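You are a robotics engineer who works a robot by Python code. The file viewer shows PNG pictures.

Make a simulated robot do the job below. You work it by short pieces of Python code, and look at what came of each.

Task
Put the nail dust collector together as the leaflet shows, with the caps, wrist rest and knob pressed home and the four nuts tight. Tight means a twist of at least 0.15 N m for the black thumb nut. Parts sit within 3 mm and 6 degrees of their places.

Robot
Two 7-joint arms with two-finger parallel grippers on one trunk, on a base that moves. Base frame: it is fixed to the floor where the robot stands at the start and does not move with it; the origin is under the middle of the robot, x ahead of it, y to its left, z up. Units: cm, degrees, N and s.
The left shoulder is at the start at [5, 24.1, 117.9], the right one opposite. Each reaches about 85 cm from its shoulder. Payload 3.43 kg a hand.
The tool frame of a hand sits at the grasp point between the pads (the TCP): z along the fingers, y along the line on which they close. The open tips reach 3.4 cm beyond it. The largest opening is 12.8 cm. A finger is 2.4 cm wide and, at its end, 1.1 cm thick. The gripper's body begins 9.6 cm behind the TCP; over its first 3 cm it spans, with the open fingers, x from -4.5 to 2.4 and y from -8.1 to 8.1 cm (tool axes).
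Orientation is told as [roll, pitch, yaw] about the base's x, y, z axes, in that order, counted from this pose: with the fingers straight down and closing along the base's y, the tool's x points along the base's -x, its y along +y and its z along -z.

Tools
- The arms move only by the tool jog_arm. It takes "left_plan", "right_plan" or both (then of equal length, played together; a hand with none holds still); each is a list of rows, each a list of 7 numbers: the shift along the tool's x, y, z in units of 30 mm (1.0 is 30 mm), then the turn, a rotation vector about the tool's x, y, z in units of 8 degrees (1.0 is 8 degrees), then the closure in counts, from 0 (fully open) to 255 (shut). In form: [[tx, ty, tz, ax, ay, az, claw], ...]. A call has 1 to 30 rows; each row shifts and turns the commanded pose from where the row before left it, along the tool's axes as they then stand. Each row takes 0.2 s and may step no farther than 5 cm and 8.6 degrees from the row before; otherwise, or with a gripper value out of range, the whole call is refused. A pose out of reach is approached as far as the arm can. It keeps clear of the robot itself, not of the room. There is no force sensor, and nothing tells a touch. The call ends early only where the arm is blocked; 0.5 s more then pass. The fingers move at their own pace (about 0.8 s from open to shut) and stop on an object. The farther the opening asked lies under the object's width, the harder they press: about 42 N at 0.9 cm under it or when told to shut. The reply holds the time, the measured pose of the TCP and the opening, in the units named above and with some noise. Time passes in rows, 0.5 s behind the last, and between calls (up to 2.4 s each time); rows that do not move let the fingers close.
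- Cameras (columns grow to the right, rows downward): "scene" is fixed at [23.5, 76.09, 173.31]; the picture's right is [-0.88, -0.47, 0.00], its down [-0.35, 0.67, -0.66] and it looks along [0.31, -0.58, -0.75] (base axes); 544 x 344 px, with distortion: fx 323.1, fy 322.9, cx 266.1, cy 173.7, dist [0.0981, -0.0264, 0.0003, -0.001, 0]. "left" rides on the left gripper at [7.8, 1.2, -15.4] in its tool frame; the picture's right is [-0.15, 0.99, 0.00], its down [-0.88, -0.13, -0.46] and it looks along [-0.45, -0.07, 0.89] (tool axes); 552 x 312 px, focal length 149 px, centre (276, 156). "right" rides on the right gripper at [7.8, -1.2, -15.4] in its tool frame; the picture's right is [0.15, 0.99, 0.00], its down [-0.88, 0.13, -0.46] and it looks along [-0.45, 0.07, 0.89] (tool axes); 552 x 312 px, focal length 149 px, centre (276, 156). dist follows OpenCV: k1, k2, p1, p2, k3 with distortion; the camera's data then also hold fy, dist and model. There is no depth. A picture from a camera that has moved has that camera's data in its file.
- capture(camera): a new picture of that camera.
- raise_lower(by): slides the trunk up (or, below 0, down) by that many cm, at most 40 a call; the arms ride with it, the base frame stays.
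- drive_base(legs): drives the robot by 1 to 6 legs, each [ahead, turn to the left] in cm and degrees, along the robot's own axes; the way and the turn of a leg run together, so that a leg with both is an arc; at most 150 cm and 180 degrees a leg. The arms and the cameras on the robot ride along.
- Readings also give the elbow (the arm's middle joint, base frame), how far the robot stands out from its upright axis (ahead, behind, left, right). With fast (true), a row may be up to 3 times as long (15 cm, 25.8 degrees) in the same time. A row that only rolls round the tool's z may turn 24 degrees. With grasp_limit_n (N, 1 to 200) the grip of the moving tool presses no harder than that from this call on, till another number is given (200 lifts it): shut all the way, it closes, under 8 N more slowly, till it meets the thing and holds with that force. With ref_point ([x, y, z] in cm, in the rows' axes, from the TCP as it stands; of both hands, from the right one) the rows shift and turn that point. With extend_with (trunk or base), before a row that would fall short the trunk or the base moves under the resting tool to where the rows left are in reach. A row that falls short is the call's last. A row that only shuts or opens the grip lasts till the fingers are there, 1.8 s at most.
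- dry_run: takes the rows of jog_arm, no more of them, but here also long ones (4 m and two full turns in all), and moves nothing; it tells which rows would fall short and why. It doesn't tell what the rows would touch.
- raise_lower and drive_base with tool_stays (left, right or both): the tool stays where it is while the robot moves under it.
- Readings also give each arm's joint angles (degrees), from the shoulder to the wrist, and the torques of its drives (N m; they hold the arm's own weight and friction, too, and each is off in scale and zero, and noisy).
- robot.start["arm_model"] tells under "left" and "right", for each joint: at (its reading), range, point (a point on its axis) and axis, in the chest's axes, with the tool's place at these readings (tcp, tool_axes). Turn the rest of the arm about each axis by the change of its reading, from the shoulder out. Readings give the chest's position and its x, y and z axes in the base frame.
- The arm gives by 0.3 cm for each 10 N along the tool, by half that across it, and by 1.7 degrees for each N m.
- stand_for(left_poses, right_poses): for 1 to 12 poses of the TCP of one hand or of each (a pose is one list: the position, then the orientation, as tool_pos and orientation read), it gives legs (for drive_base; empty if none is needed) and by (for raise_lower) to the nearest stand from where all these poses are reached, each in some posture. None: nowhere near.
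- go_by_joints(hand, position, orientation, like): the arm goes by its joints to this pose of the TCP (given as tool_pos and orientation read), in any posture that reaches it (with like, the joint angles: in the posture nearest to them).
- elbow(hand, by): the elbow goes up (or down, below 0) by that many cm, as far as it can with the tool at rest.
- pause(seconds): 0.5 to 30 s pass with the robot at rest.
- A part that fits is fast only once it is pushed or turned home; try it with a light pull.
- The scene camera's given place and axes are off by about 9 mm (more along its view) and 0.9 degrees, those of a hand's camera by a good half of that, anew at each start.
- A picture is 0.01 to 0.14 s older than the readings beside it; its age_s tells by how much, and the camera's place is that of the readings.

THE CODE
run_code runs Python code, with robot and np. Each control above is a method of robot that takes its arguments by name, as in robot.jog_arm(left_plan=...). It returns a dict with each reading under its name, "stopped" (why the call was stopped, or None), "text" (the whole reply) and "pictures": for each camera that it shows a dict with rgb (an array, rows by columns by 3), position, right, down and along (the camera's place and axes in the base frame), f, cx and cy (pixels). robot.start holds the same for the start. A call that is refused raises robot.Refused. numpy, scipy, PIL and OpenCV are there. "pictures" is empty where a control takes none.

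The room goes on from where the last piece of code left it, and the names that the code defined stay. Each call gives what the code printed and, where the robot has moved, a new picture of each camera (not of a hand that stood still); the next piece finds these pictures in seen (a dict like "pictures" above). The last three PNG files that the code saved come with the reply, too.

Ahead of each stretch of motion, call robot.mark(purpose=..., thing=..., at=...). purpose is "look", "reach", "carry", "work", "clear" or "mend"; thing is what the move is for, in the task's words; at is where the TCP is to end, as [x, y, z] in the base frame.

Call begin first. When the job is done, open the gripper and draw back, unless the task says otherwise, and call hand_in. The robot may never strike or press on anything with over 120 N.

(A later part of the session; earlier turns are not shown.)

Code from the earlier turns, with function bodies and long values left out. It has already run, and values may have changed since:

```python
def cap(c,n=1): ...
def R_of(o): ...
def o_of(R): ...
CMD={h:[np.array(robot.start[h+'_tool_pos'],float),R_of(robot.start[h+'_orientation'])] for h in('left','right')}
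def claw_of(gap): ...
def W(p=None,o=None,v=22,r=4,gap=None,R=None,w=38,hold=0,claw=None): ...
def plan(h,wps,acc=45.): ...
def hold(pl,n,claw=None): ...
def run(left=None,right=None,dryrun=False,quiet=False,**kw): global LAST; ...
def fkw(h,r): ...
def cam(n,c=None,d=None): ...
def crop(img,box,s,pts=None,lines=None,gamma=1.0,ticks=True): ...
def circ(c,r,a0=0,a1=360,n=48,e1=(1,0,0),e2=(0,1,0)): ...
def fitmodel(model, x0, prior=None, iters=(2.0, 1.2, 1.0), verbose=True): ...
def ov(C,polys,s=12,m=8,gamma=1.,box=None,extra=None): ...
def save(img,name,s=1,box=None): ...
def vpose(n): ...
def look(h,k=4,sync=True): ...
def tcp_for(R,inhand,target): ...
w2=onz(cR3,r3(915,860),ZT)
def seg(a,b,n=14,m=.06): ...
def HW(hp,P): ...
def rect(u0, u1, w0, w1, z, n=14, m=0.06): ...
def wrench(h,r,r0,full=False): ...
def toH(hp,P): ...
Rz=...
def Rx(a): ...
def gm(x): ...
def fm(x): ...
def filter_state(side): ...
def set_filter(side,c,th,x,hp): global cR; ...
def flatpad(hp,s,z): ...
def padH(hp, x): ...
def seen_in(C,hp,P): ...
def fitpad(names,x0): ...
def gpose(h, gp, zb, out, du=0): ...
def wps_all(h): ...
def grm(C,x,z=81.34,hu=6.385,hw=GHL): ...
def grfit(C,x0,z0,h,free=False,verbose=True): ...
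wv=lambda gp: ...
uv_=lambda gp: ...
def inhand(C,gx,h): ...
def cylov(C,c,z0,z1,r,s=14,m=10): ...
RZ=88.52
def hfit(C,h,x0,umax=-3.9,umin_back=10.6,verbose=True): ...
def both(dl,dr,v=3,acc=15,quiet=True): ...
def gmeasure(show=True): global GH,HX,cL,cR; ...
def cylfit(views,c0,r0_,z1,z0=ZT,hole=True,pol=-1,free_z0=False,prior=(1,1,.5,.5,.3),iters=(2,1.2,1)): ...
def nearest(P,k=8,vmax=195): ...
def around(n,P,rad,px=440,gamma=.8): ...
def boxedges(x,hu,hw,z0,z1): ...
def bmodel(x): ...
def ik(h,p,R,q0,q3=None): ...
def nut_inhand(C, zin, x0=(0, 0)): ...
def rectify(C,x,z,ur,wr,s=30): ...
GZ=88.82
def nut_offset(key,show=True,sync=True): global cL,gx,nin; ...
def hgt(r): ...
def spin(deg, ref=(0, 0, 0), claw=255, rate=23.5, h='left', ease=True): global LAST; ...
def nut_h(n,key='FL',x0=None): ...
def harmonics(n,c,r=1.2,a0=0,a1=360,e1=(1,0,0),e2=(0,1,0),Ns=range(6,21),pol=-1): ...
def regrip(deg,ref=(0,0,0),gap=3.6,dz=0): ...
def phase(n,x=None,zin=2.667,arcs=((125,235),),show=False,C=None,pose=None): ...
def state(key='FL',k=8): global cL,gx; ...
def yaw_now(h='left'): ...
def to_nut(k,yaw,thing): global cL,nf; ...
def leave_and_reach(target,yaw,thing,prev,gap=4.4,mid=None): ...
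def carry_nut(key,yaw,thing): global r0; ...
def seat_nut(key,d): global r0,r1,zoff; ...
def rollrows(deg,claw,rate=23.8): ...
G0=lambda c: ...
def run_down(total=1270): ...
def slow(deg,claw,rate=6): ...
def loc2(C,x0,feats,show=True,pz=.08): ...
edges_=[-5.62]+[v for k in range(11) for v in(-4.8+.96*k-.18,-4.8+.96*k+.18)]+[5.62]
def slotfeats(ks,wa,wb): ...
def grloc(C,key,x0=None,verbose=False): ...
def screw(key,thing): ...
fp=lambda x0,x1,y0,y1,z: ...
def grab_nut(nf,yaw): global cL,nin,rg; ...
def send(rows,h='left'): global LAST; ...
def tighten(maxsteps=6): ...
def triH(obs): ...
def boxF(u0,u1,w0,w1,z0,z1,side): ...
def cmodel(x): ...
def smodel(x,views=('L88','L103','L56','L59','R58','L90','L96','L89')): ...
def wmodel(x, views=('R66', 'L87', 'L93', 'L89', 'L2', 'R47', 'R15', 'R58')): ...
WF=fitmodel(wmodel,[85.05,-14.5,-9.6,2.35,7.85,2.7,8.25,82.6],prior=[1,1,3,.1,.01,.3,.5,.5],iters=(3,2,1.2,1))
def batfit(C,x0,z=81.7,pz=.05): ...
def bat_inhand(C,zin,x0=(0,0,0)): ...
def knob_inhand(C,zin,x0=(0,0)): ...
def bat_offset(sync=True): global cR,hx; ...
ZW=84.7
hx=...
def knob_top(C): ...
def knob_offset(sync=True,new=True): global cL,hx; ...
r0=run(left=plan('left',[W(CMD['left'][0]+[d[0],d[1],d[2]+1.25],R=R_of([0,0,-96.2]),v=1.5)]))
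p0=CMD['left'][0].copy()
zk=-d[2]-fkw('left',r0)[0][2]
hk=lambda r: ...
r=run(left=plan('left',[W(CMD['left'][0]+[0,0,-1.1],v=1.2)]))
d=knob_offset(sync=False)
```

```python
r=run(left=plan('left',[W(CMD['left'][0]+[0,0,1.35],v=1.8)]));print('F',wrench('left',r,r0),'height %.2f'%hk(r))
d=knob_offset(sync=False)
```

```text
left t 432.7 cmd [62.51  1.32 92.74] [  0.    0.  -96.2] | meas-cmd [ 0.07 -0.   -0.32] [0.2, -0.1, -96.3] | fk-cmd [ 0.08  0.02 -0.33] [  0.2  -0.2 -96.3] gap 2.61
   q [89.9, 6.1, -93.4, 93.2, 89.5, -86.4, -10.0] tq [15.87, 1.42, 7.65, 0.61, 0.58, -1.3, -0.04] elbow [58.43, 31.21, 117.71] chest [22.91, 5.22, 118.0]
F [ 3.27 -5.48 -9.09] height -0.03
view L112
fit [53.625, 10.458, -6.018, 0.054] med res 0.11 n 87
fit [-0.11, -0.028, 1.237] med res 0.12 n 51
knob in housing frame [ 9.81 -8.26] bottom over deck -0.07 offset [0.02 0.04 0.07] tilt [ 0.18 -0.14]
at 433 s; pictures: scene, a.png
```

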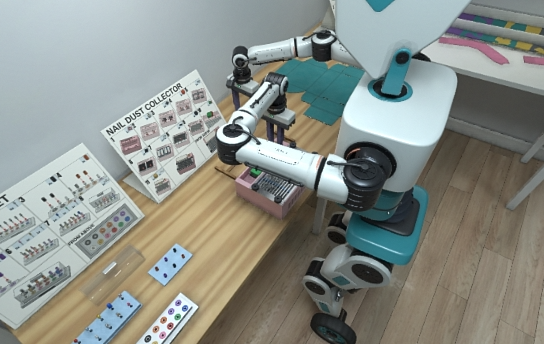

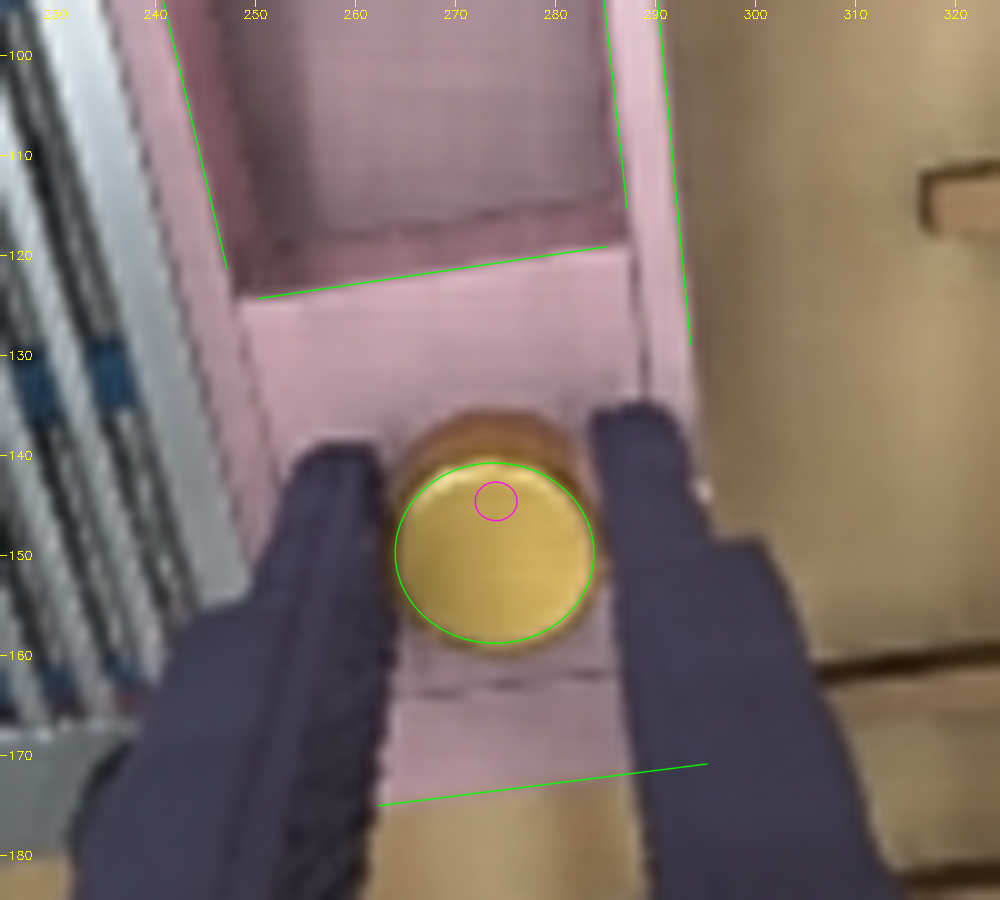

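```python
def restedges(C,pose,dims,ztop,sides=(0,1,2,3),rr=.5):
    # silhouette of the rounded cushion; pose=(x,y,yaw), dims=(half width, half length)
    L=[];cq=toH(REF0,C['position']);cz=C['position'][2]
    def sil(side,half,half0,cpos):
        v=np.array([cpos-side*(half0-rr),cz-(Z0-rr)]);v/=np.linalg.norm(v)
        over=side*cpos>half0   # the camera is outside: the lower rounding is the outline
        zc=(ztop-2.2+rr) if over else (ztop-rr);nrm=np.array([v[1],-v[0]])*side
        return side*(half-rr)+rr*nrm[0],zc+rr*nrm[1]
    for side in(1,-1):
        u,z=sil(side,dims[0],2.5,cq[0]);L.append(HW(pose,seg([u,-7.3*side,z],[u,7.3*side,z],28,.0)))
        w,z=sil(side,dims[1],8.17,cq[1]);L.append(HW(pose,seg([1.7*side,w,z],[-1.7*side,w,z],14,.0)))
    return L
cR=cam('R77');cR['name']='R77';REF0=WF[:3].copy();Z0=82.7
f=lambda x:[(cR,P,dict(mask=True,minmag=8,pol=1)) for P in restedges(cR,x[:3],x[3:5],82.7)]
wx=fitmodel(f,list(WF[:3])+[2.5,8.17],prior=[1,1,2,.3,.3],iters=(2,1.2,1))
save(ov(cR,[m[1] for m in f(wx)],s=8,m=14),'a.png');print(CMD['right'][0],o_of(CMD['right'][1]))
```

```text
fit [84.903, -14.36, -8.867, 2.604, 8.203] med res 0.10 n 89
[ 85.09 -14.41  87.09] [ -0.16   0.01 -98.84]
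at 433 s; pictures: a.png
```

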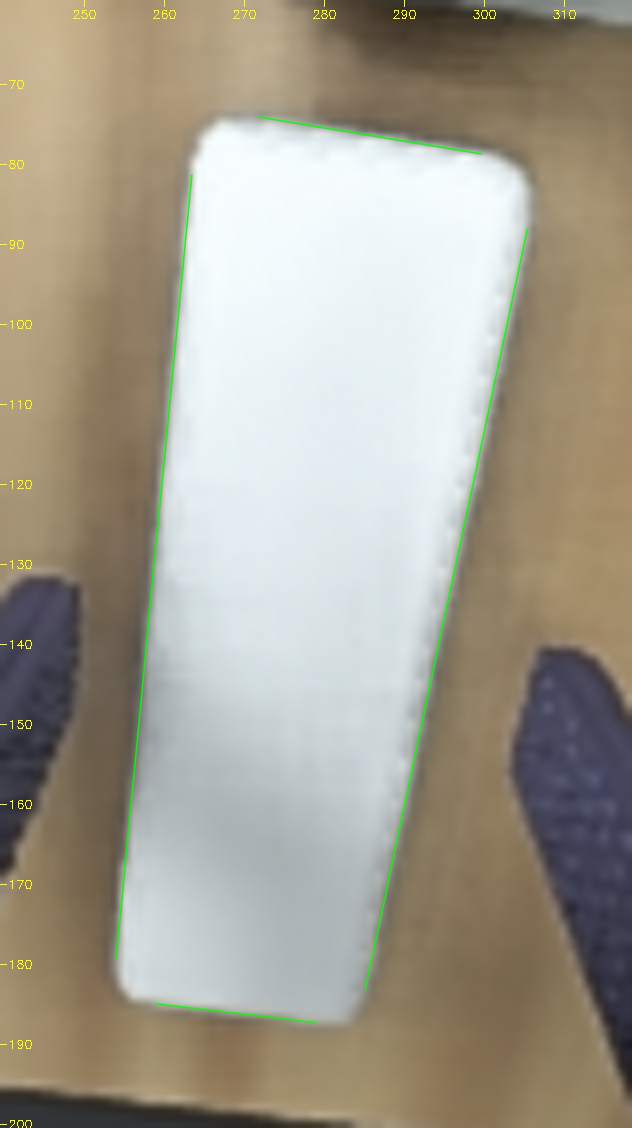

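```python
pL=CMD['left'][0].copy()
robot.mark(purpose='clear',thing='gold knob',at=[57,40,101])
r=run(left=hold(plan('left',[W(pL+[0,0,-.33],v=2)]),1,claw_of(4.6)),quiet=True);print(r['left_finger_gap'])
pL=CMD['left'][0].copy();tW=np.array([wx[0],wx[1],ZW])
robot.mark(purpose='reach',thing='wrist rest (the left hand draws back)',at=tW.tolist())
plL=plan('left',[W(pL+[0,0,7],v=14,r=3.5),W([57,40,101],v=22,gap=6)])
plR=hold(hold(plan('right',[W(tW,o=[0,0,wx[2]-90],v=3,gap=6.6)]),1),5,claw_of(4.2))
print(len(plL[0]),len(plR[0]))
r=run(left=plL,right=plR);cL=look('left');cR=look('right')
def rest_inhand(C,zin,x0=(0,0,0)):
    # in the tool frame: long axis along x; zin = depth of the top
    p,R=vpose(C['name']);ct=R.T@(C['position']-p);rr=.5
    def sil(side,half,cpos):
        v=np.array([cpos-side*(half-rr),(zin+rr)-ct[2]]);v/=np.linalg.norm(v);nrm=np.array([v[1],-v[0]])*side
        return side*(half-rr)+rr*nrm[0],zin+rr-rr*nrm[1]
    S=[]
    for side in(1,-1):
        y,z=sil(side,2.6,ct[1]);S.append(np.vstack([seg([7.3,y,z],[2,y,z],16,0)]));x_,z=sil(side,8.2,ct[0]);S.append(seg([x_,-1.7,z],[x_,1.7,z],14,0))
    S+=[seg([-7.3,P[0,1],P[0,2]],[-4.5,P[0,1],P[0,2]],8,0) for P in(S[0],S[2])]
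    def model(x): return [(C,p+(P@Rz(x[2]).T+[x[0],x[1],0])@R.T,dict(mask=True,minmag=8)) for P in S]
    x=fitmodel(model,list(x0),prior=[1,.3,1],iters=(2,1.2,1));return x,[m[1] for m in model(x)]
p,R=vpose(cR['name']);t=R.T@(np.array([wx[0],wx[1],82.7])-p);print(t);wz=t[2]
win,L=rest_inhand(cR,wz,(t[0],0,0));save(ov(cR,L,s=7,m=14),'a.png')
```

```text
4.64
14 11
left t 437.6 cmd [ 57.  40. 101.] [  0.    0.  -96.2] | meas-cmd [-0.15  0.11 -0.12] [0.0, -0.1, -96.2] | fk-cmd [ 0.01  0.03 -0.14] [  0.1  -0.1 -96.3] gap 6.04
   q [96.9, 78.9, -83.5, 124.3, 98.7, -100.1, -50.9] tq [7.79, -1.6, 5.55, -0.64, -0.1, -0.1, 0.0] elbow [34.69, 59.59, 118.93] chest [22.85, 5.33, 117.69]
right t 437.6 cmd [ 84.9  -14.36  84.7 ] [  0.    0.  -98.9] | meas-cmd [ 0.01 -0.01  0.08] [-0.3, 0.0, -98.8] | fk-cmd [ 0.08  0.08 -0.  ] [ -0.3   0.1 -98.8] gap 5.31
   q [84.0, 18.5, -98.9, 45.3, -86.2, 78.5, -53.5] tq [17.12, 0.33, 4.54, -0.43, -0.06, 0.11, 0.11] elbow [57.92, -26.15, 114.18] chest [22.85, 5.33, 117.69]
view L113
view R78
[-0.04  0.01  2.06]
fit [-0.007, -0.022, 0.011] med res 0.20 n 65
at 438 s; pictures: scene, right, left, a.png
```

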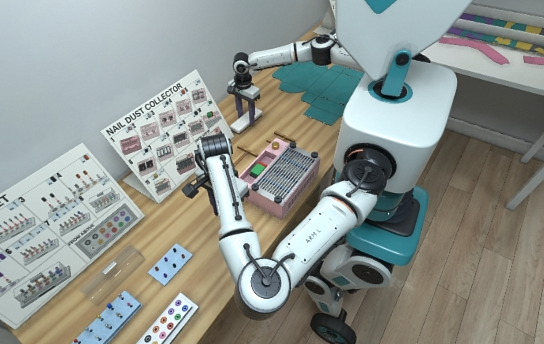

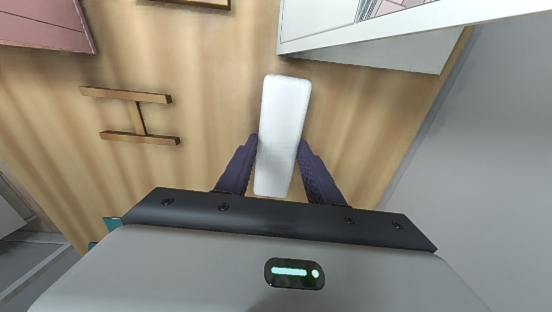

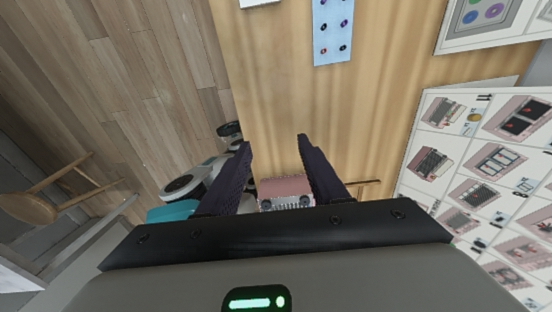

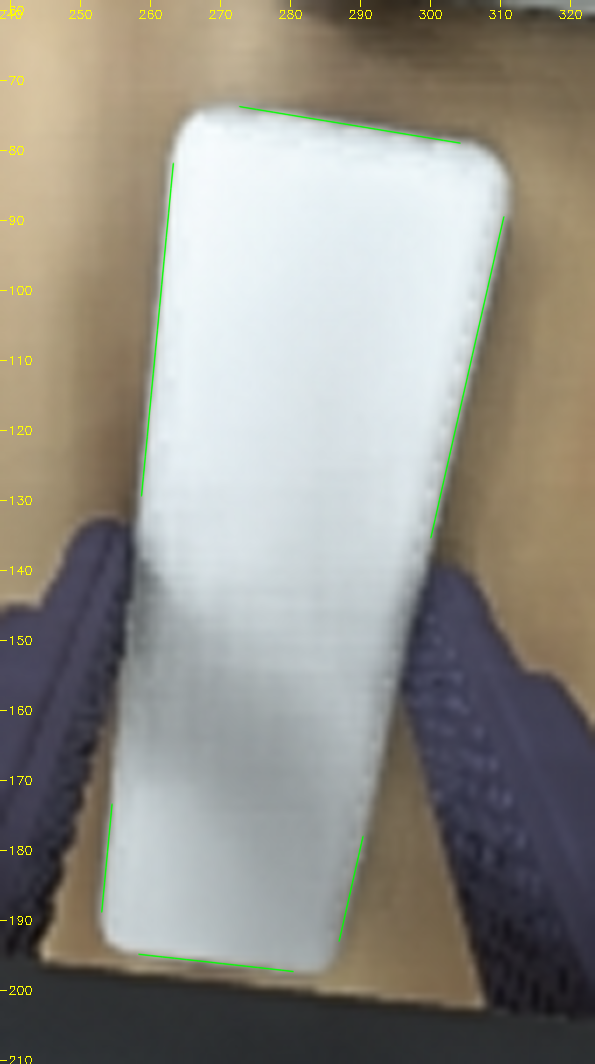

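```python
hp=np.array([53.56,10.43,-6.2]);WH=2.85;wB=np.array([win[0],win[1],wz+WH])
o0=o_of(CMD['right'][1]);Rw=R_of([o0[0],o0[1],hp[2]-90]);pa=tcp_for(Rw,wB,HW(hp,[9.49,2.985,RZ+.75]));p=CMD['right'][0].copy()
robot.mark(purpose='carry',thing='wrist rest',at=(pa-[0,0,1.35]).tolist())
dirn=(pa-p)*[1,1,0];dirn/=np.linalg.norm(dirn)
pl=plan('right',[W([p[0]+dirn[0]*1.0-1.5,p[1],97.2],v=15,r=4.5),W([pa[0],pa[1],97.2],R=Rw,v=17,r=1.6),W(pa,v=7)],acc=35)
d=run(right=pl,dryrun=True)
rsF=slotfeats(range(5,12),4.5,10.3)+[(rect(edges_[2*k],edges_[2*k+1],7,10.63,GZ,n=3,m=.35)[2],dict(pol=-1,minmag=8)) for k in range(0,12)]+[(seg([-2.5,12.79,GZ],[2.6,12.79,GZ],14),{}),(seg([6.6,12.82,RZ],[12.6,12.82,RZ],20),{}),(seg([12.6,11.5,RZ],[12.6,12.82,RZ],6),{})]
def rest_offset(sync=True,new=True):
    global cR,hx,w2
    if new: cR=look('right',sync=sync)
    hx,L=loc2(cR,hp,rsF,pz=.08);w2,L2=rest_inhand(cR,wz,win);p,R=vpose(cR['name'])
    cb=p+R@[w2[0],w2[1],wz+WH];tg=HW(hx,[9.49,2.985,RZ+hx[3]]);d=tg-cb;dy=o_of(R)[2]+90-w2[2]-hx[2]
    print('rest in housing frame',toH(hx,cb),'plug bottom over rim %.2f'%-d[2],'yaw off %.2f'%dy,'offset',d,'tilt',o_of(R)[:2])
    save(ov(cR,L+L2,s=7,box=(150,35,345,205),extra=[HW(hx,P+[0,0,hx[3]]) for P in rect(6.99,11.99,-5.05,11.02,RZ,m=0)]+[HW(hx,seg([12.6,-12.82,RZ+hx[3]],[12.6,12.82,RZ+hx[3]],20,0))]),'a.png');return d,dy
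if 'every row' in d['text']:
    r0=run(right=pl);d,dy=rest_offset()
```

```text
18 rows; every row is in reach
right t 441.5 cmd [63.36 12.37 94.18] [ -0.3   0.1 -96.2] | meas-cmd [-0.08  0.18  0.05] [-0.1, -0.1, -96.2] | fk-cmd [-0.2   0.16 -0.01] [ -0.2  -0.2 -96.2] gap 5.31
   q [95.8, 1.3, -96.5, 86.6, -83.6, 84.2, 1.7] tq [13.76, 1.29, 6.97, -0.44, -0.12, 0.01, 0.12] elbow [59.22, -17.01, 120.74] chest [22.7, 5.3, 117.77]
view R79
fit [53.461, 10.345, -6.168, -0.287] med res 0.19 n 219
fit [-0.056, -0.002, -0.046] med res 0.10 n 65
rest in housing frame [9.43 3.15] plug bottom over rim 1.07 yaw off -0.03 offset [ 0.04 -0.17 -1.07] tilt [-0.14 -0.11]
at 442 s; pictures: scene, right, a.png
```

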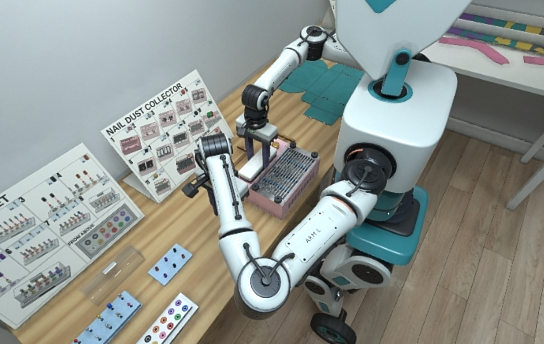

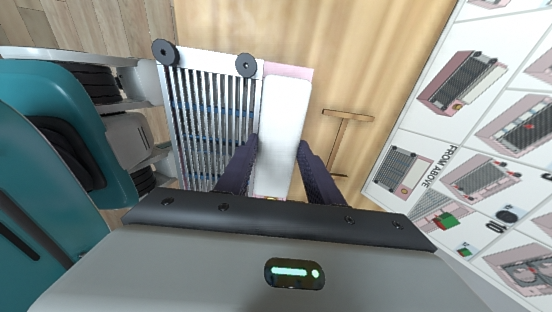

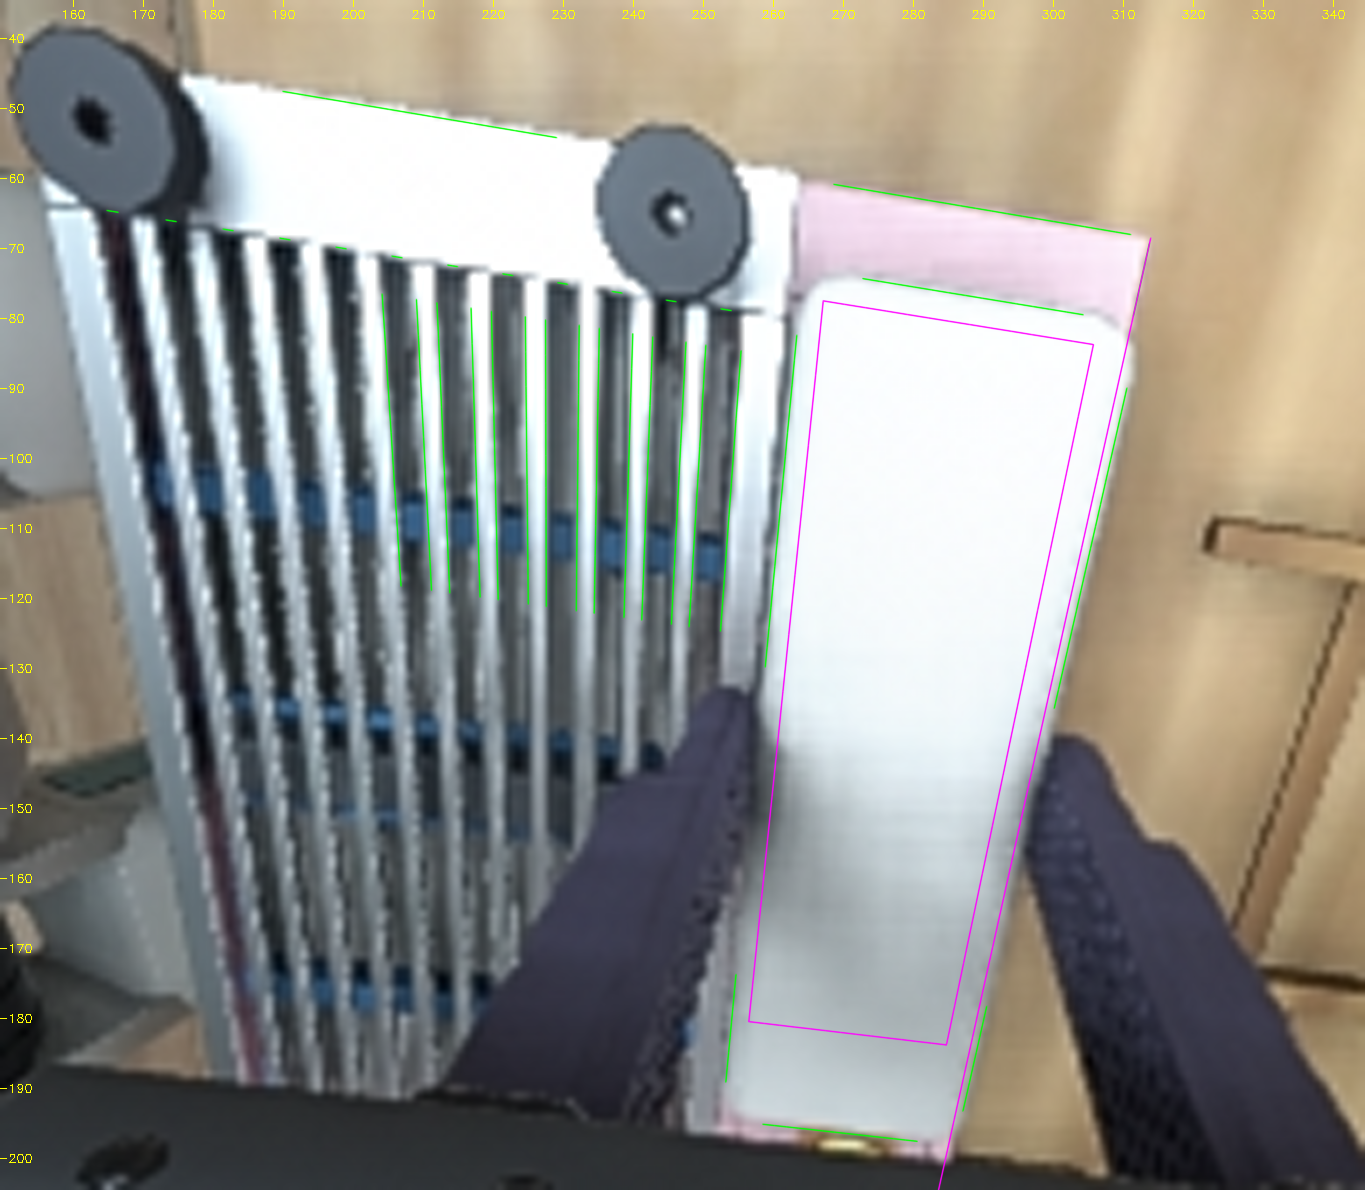

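```python
rsF=slotfeats(range(0,12),3.5,10.3)+slotfeats(range(0,9),-8,2)+[(rect(edges_[2*k],edges_[2*k+1],7,10.63,GZ,n=3,m=.35)[2],dict(pol=-1,minmag=8)) for k in range(2,10)]+[(seg([-2.5,12.79,GZ],[2.6,12.79,GZ],14),{}),(seg([6.6,12.82,RZ],[12.6,12.82,RZ],20),{}),(seg([12.6,11.5,RZ],[12.6,12.82,RZ],12),{}),(circ([4.5,11.9,GZ+1.32],1.23,n=30),dict(pol=-1))]
d,dy=rest_offset(new=False)
r0=run(right=plan('right',[W(CMD['right'][0]+[d[0]*.8,d[1]*.7,-.5],R=Rz(-dy)@R_of([o0[0],o0[1],o_of(CMD['right'][1])[2]]),v=1.5)]));d,dy=rest_offset(sync=False)
```

```text
fit [53.477, 10.332, -6.037, -0.301] med res 0.20 n 398
fit [-0.056, -0.002, -0.046] med res 0.10 n 65
rest in housing frame [9.42 3.14] plug bottom over rim 1.09 yaw off -0.16 offset [ 0.06 -0.16 -1.09] tilt [-0.14 -0.11]
right t 442.2 cmd [63.24 12.42 93.71] [ -0.3   0.1 -96.1] | meas-cmd [ 0.11 -0.18 -0.03] [-0.1, 0.0, -96.2] | fk-cmd [ 0.16 -0.12 -0.04] [ -0.1  -0.1 -96.3] gap 5.31
   q [95.4, 1.6, -97.6, 86.7, -84.0, 83.0, 1.5] tq [13.58, 1.26, 6.84, -0.37, -0.03, 0.05, 0.12] elbow [58.86, -17.35, 120.88] chest [22.74, 5.28, 118.12]
view R80
fit [53.533, 10.4, -6.049, -0.113] med res 0.20 n 408
fit [-0.068, 0.007, -0.156] med res 0.13 n 65
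rest in housing frame [9.57 2.87] plug bottom over rim 0.37 yaw off -0.07 offset [-0.07  0.12 -0.37] tilt [-0.13 -0.07]
at 442 s; pictures: scene, right, a.png
```

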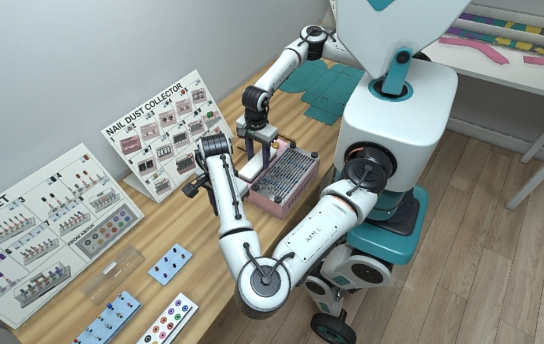

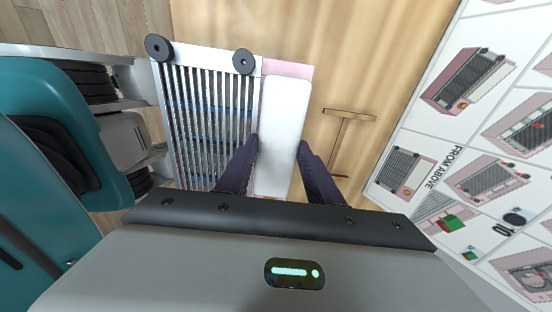

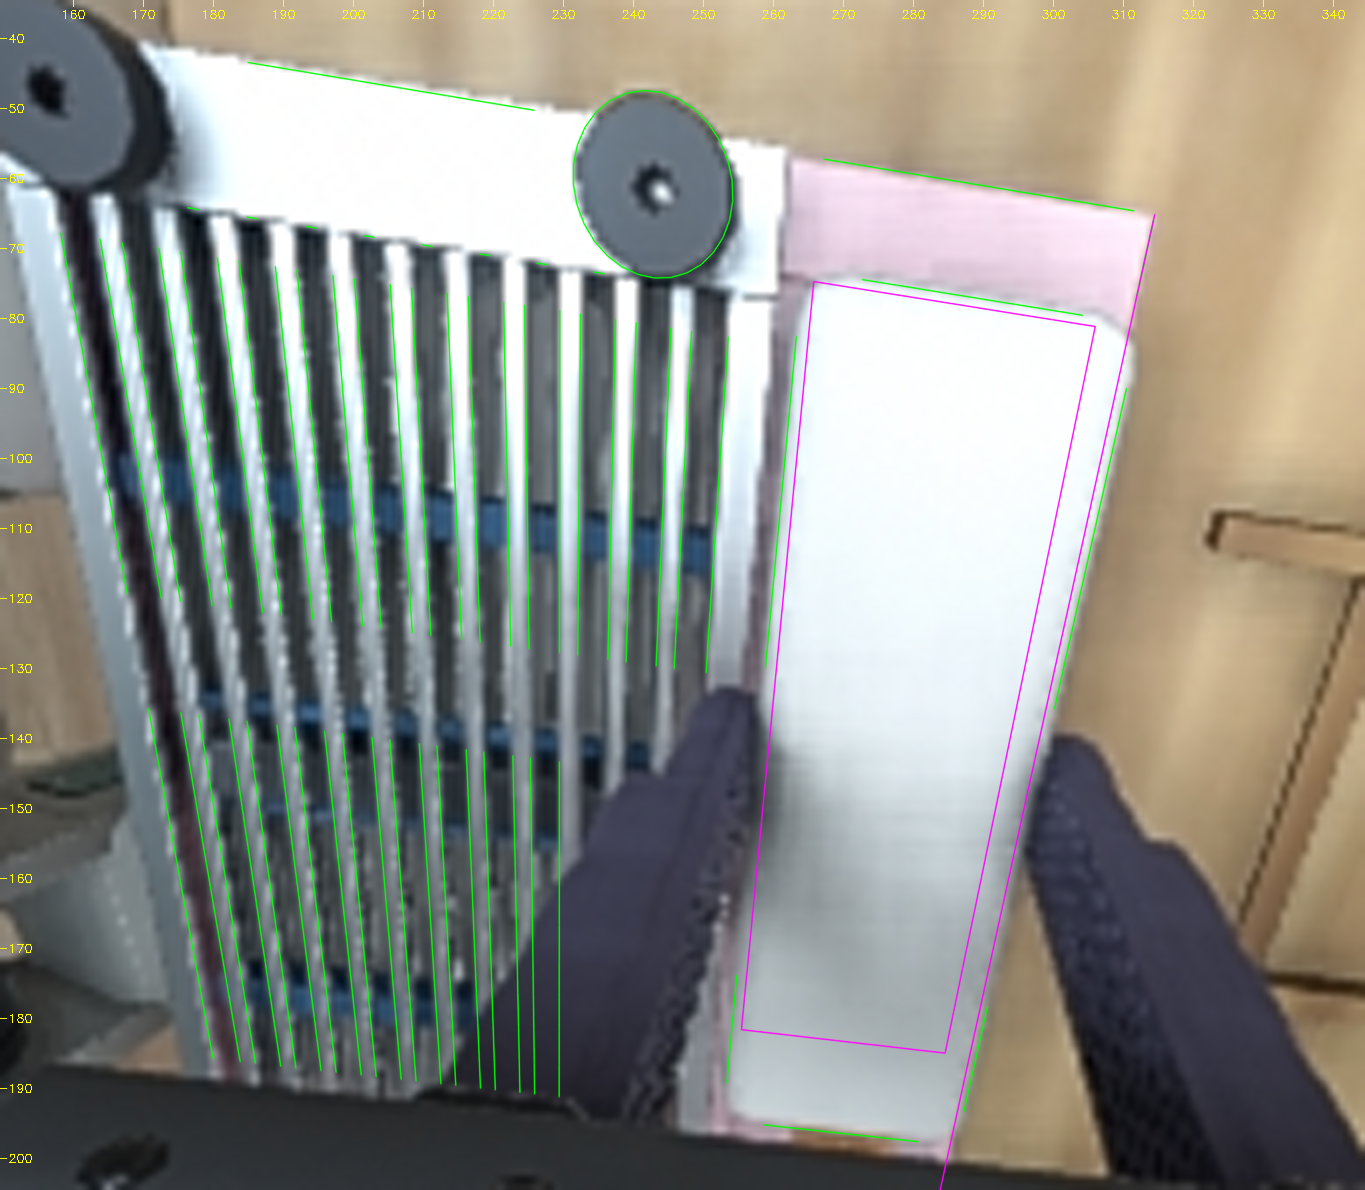

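```python
zw=-d[2]-fkw('right',r0)[0][2];hw_=lambda r:fkw('right',r)[0][2]+zw
p0=CMD['right'][0].copy()
r=run(right=plan('right',[W(p0+[-.05,.08,-.1],v=1,r=.05),W(p0+[-.05,.08,-.68],v=1.2)]));print('F',wrench('right',r,r0),'height %.2f'%hw_(r))
d,dy=rest_offset(sync=False)
```

```text
right t 443.4 cmd [63.19 12.5  93.03] [ -0.3   0.1 -96.1] | meas-cmd [ 0.06 -0.03 -0.08] [-0.3, 0.0, -96.2] | fk-cmd [ 0.12 -0.09 -0.11] [ -0.4   0.  -96.2] gap 5.31
   q [94.6, 1.4, -98.1, 86.5, -84.5, 82.3, 1.4] tq [12.12, 0.57, 6.21, -0.57, -0.04, -0.07, 0.05] elbow [59.09, -17.13, 120.56] chest [22.73, 5.26, 118.13]
F [-0.02 -0.76  3.47] height -0.38
view R81
fit [53.508, 10.377, -6.072, -0.107] med res 0.20 n 397
fit [-0.068, 0.016, -0.14] med res 0.10 n 65
rest in housing frame [9.53 3.  ] plug bottom over rim -0.36 yaw off -0.02 offset [-0.04 -0.01  0.36] tilt [-0.35  0.04]
at 443 s; pictures: scene, right, a.png
```

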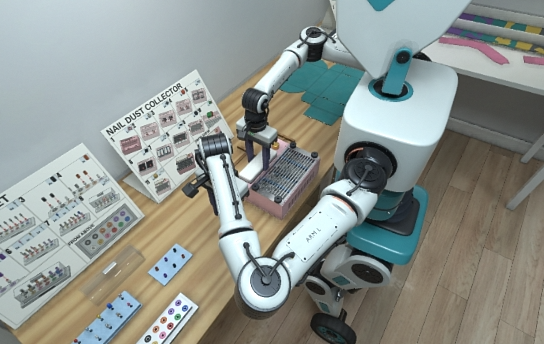

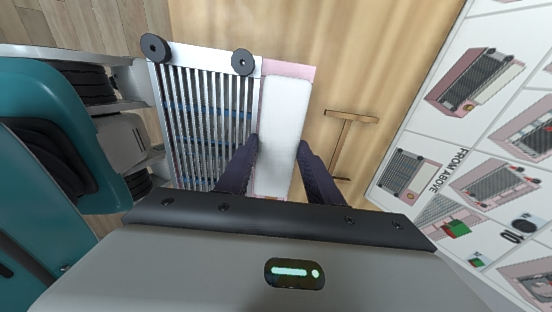

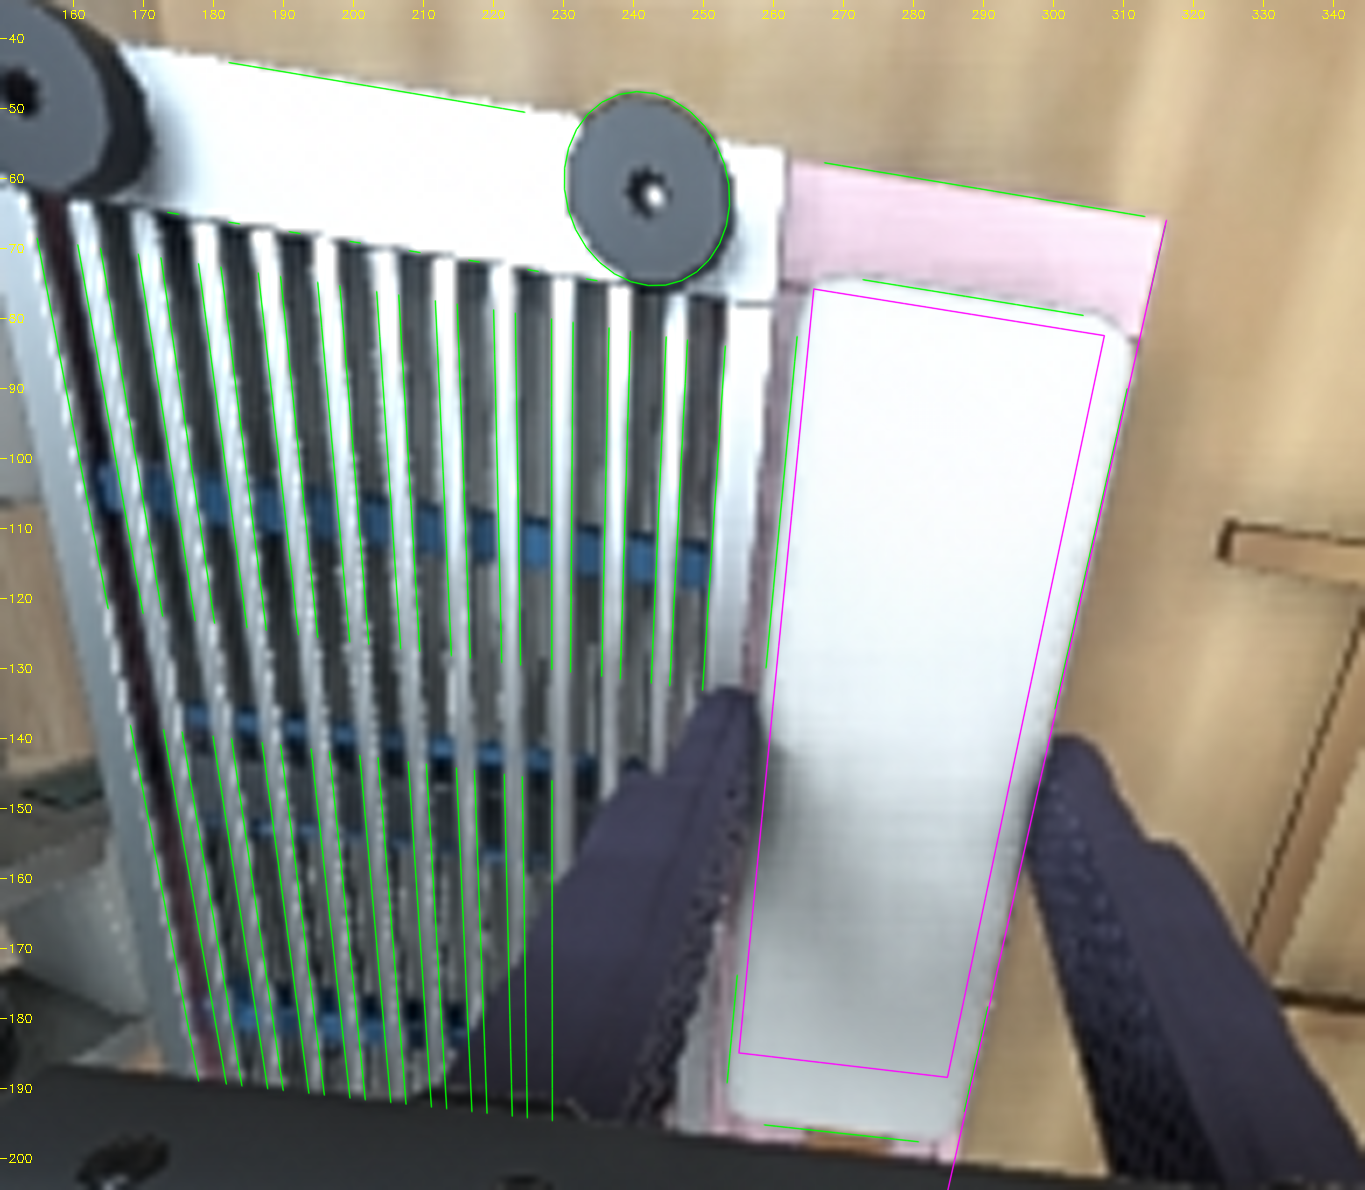

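```python
robot.mark(purpose='work',thing='wrist rest',at=(CMD['right'][0]-[0,0,.35]).tolist())
r=run(right=plan('right',[W(CMD['right'][0]+[0,0,-1.35],v=1.3)]));print('F',wrench('right',r,r0),'height %.2f'%hw_(r))
d,dy=rest_offset(sync=False)
```

```text
right t 444.8 cmd [63.19 12.5  91.68] [ -0.3   0.1 -96.1] | meas-cmd [ 0.06 -0.03  1.27] [-0.3, 0.1, -96.2] | fk-cmd [ 0.06 -0.17  1.26] [ -0.3  -0.  -96.2] gap 5.31
   q [94.4, 1.3, -98.1, 86.0, -84.6, 82.4, 1.0] tq [3.22, 0.61, -2.7, -0.3, -0.88, -0.51, 0.03] elbow [58.83, -17.24, 120.31] chest [22.44, 5.17, 118.17]
F [-3.47 -2.09 31.66] height -0.36
view R82
fit [53.492, 10.349, -6.057, -0.071] med res 0.20 n 400
fit [-0.07, 0.014, -0.149] med res 0.10 n 65
rest in housing frame [9.53 3.  ] plug bottom over rim -0.39 yaw off -0.02 offset [-0.04 -0.01  0.39] tilt [-0.31  0.06]
at 445 s; pictures: scene, a.png
```

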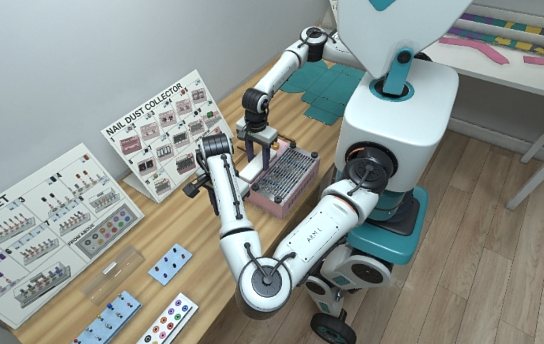

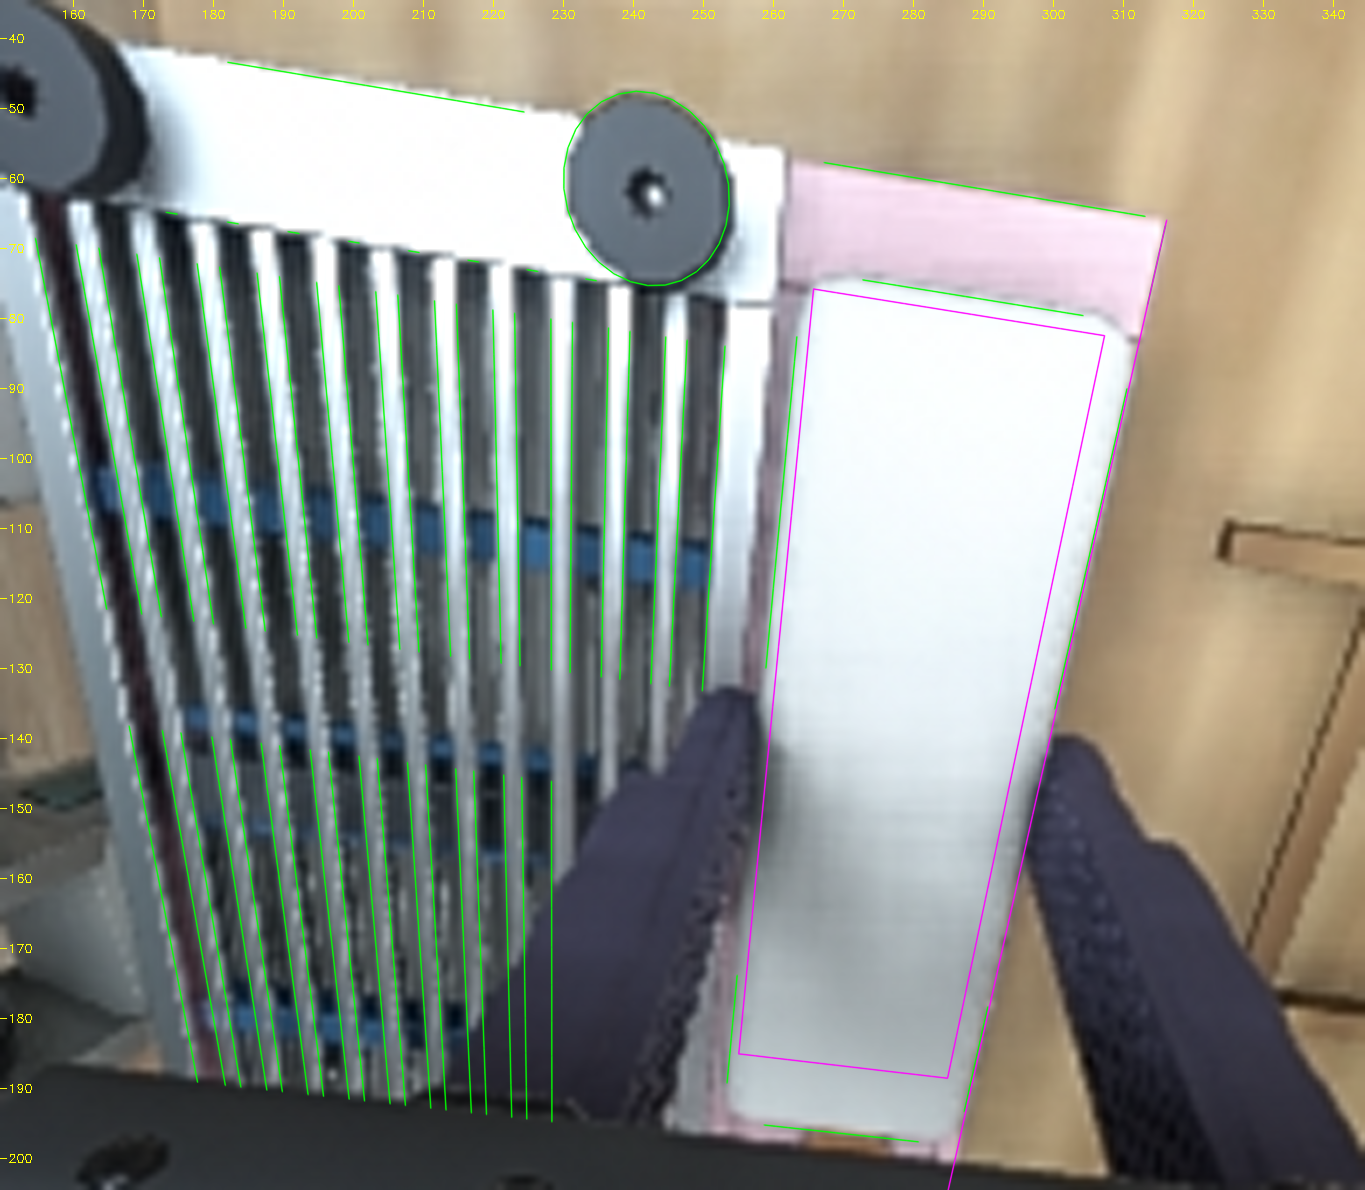

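```python
r=run(right=plan('right',[W(CMD['right'][0]+[0,0,1.6],v=2)]));print('F',wrench('right',r,r0),'height %.2f'%hw_(r))
d,dy=rest_offset(sync=False)
```

```text
right t 446.2 cmd [63.19 12.5  93.28] [ -0.3   0.1 -96.1] | meas-cmd [ 0.06 -0.03 -0.33] [-0.3, 0.1, -96.2] | fk-cmd [ 0.12 -0.05 -0.29] [ -0.4   0.1 -96.3] gap 5.31
   q [94.6, 1.6, -98.0, 86.6, -84.5, 82.3, 1.4] tq [15.71, 2.62, 7.02, -0.63, -0.35, 0.99, 0.12] elbow [58.89, -17.16, 120.35] chest [22.69, 5.37, 118.16]
F [-0.87  4.05 -4.82] height -0.31
view R83
fit [53.512, 10.399, -6.07, -0.038] med res 0.20 n 397
fit [-0.057, 0.015, -0.144] med res 0.11 n 65
rest in housing frame [9.52 3.01] plug bottom over rim -0.40 yaw off -0.05 offset [-0.03 -0.03  0.4 ] tilt [-0.36  0.1 ]
at 446 s; pictures: scene, a.png
```

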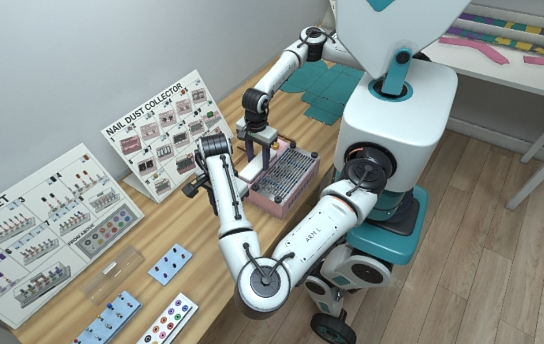

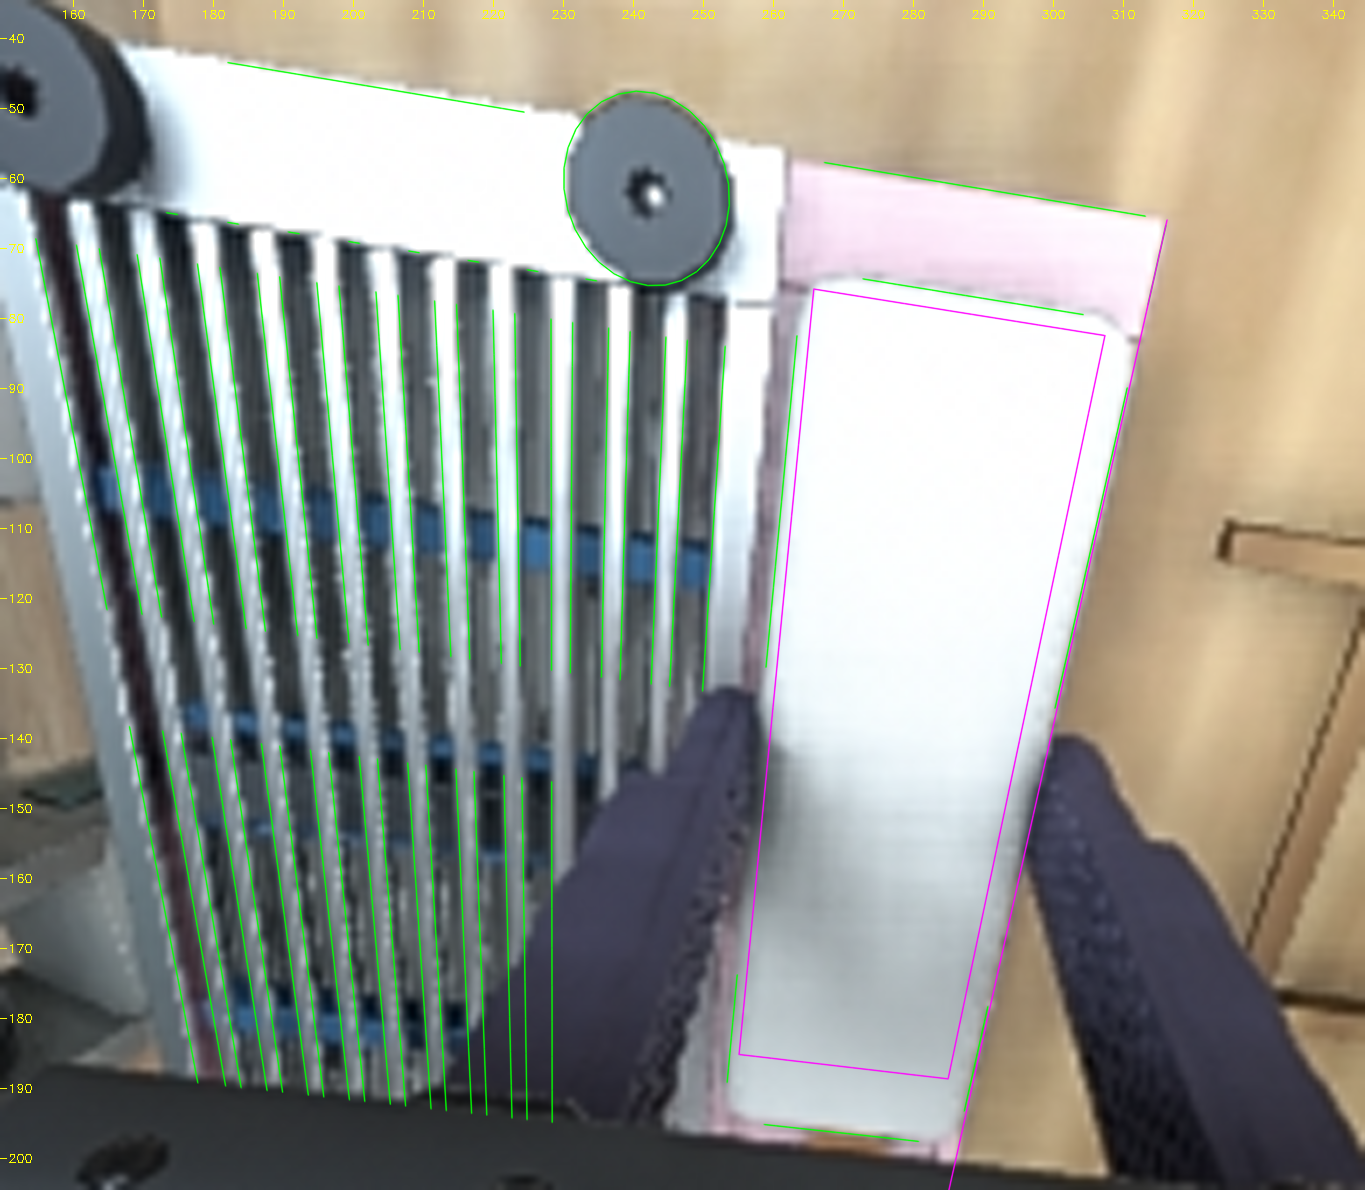

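```python
pR=CMD['right'][0].copy()
robot.mark(purpose='clear',thing='wrist rest',at=[60,13,108])
r=run(right=hold(plan('right',[W(pR+[0,0,-.3],v=2)]),1,claw_of(7.6)),quiet=True);print(r['right_finger_gap'])
pR=CMD['right'][0].copy()
r=run(right=plan('right',[W(pR+[0,0,7],v=14,r=3),W([60,13,108],v=16,gap=9)]))
cR=look('right',k=8);cS=cap('scene',8)
hx,L=loc2(cR,hp,rsF,pz=.08)
save(crop(cR['rgb'],(185,60,335,205),9,gamma=1.1),'a.png')
save(crop(cS['rgb'],(215,115,335,225),11),'b.png')
```

```text
7.6
right t 449.4 cmd [ 60.  13. 108.] [ -0.3   0.1 -96.1] | meas-cmd [ 0.24 -0.29  0.01] [0.0, 0.4, -96.1] | fk-cmd [ 0.07 -0.26 -0.03] [ -0.1   0.4 -96.2] gap 9.29
   q [108.2, 1.6, -85.4, 87.7, -71.9, 95.2, 4.8] tq [12.78, 1.73, 6.47, -1.91, 0.02, 0.15, 0.04] elbow [57.48, -17.39, 127.92] chest [22.67, 5.33, 118.18]
view R84
fit [53.541, 10.368, -5.997, -0.06] med res 0.20 n 439
at 449 s; pictures: scene, right, a.png, b.png
```

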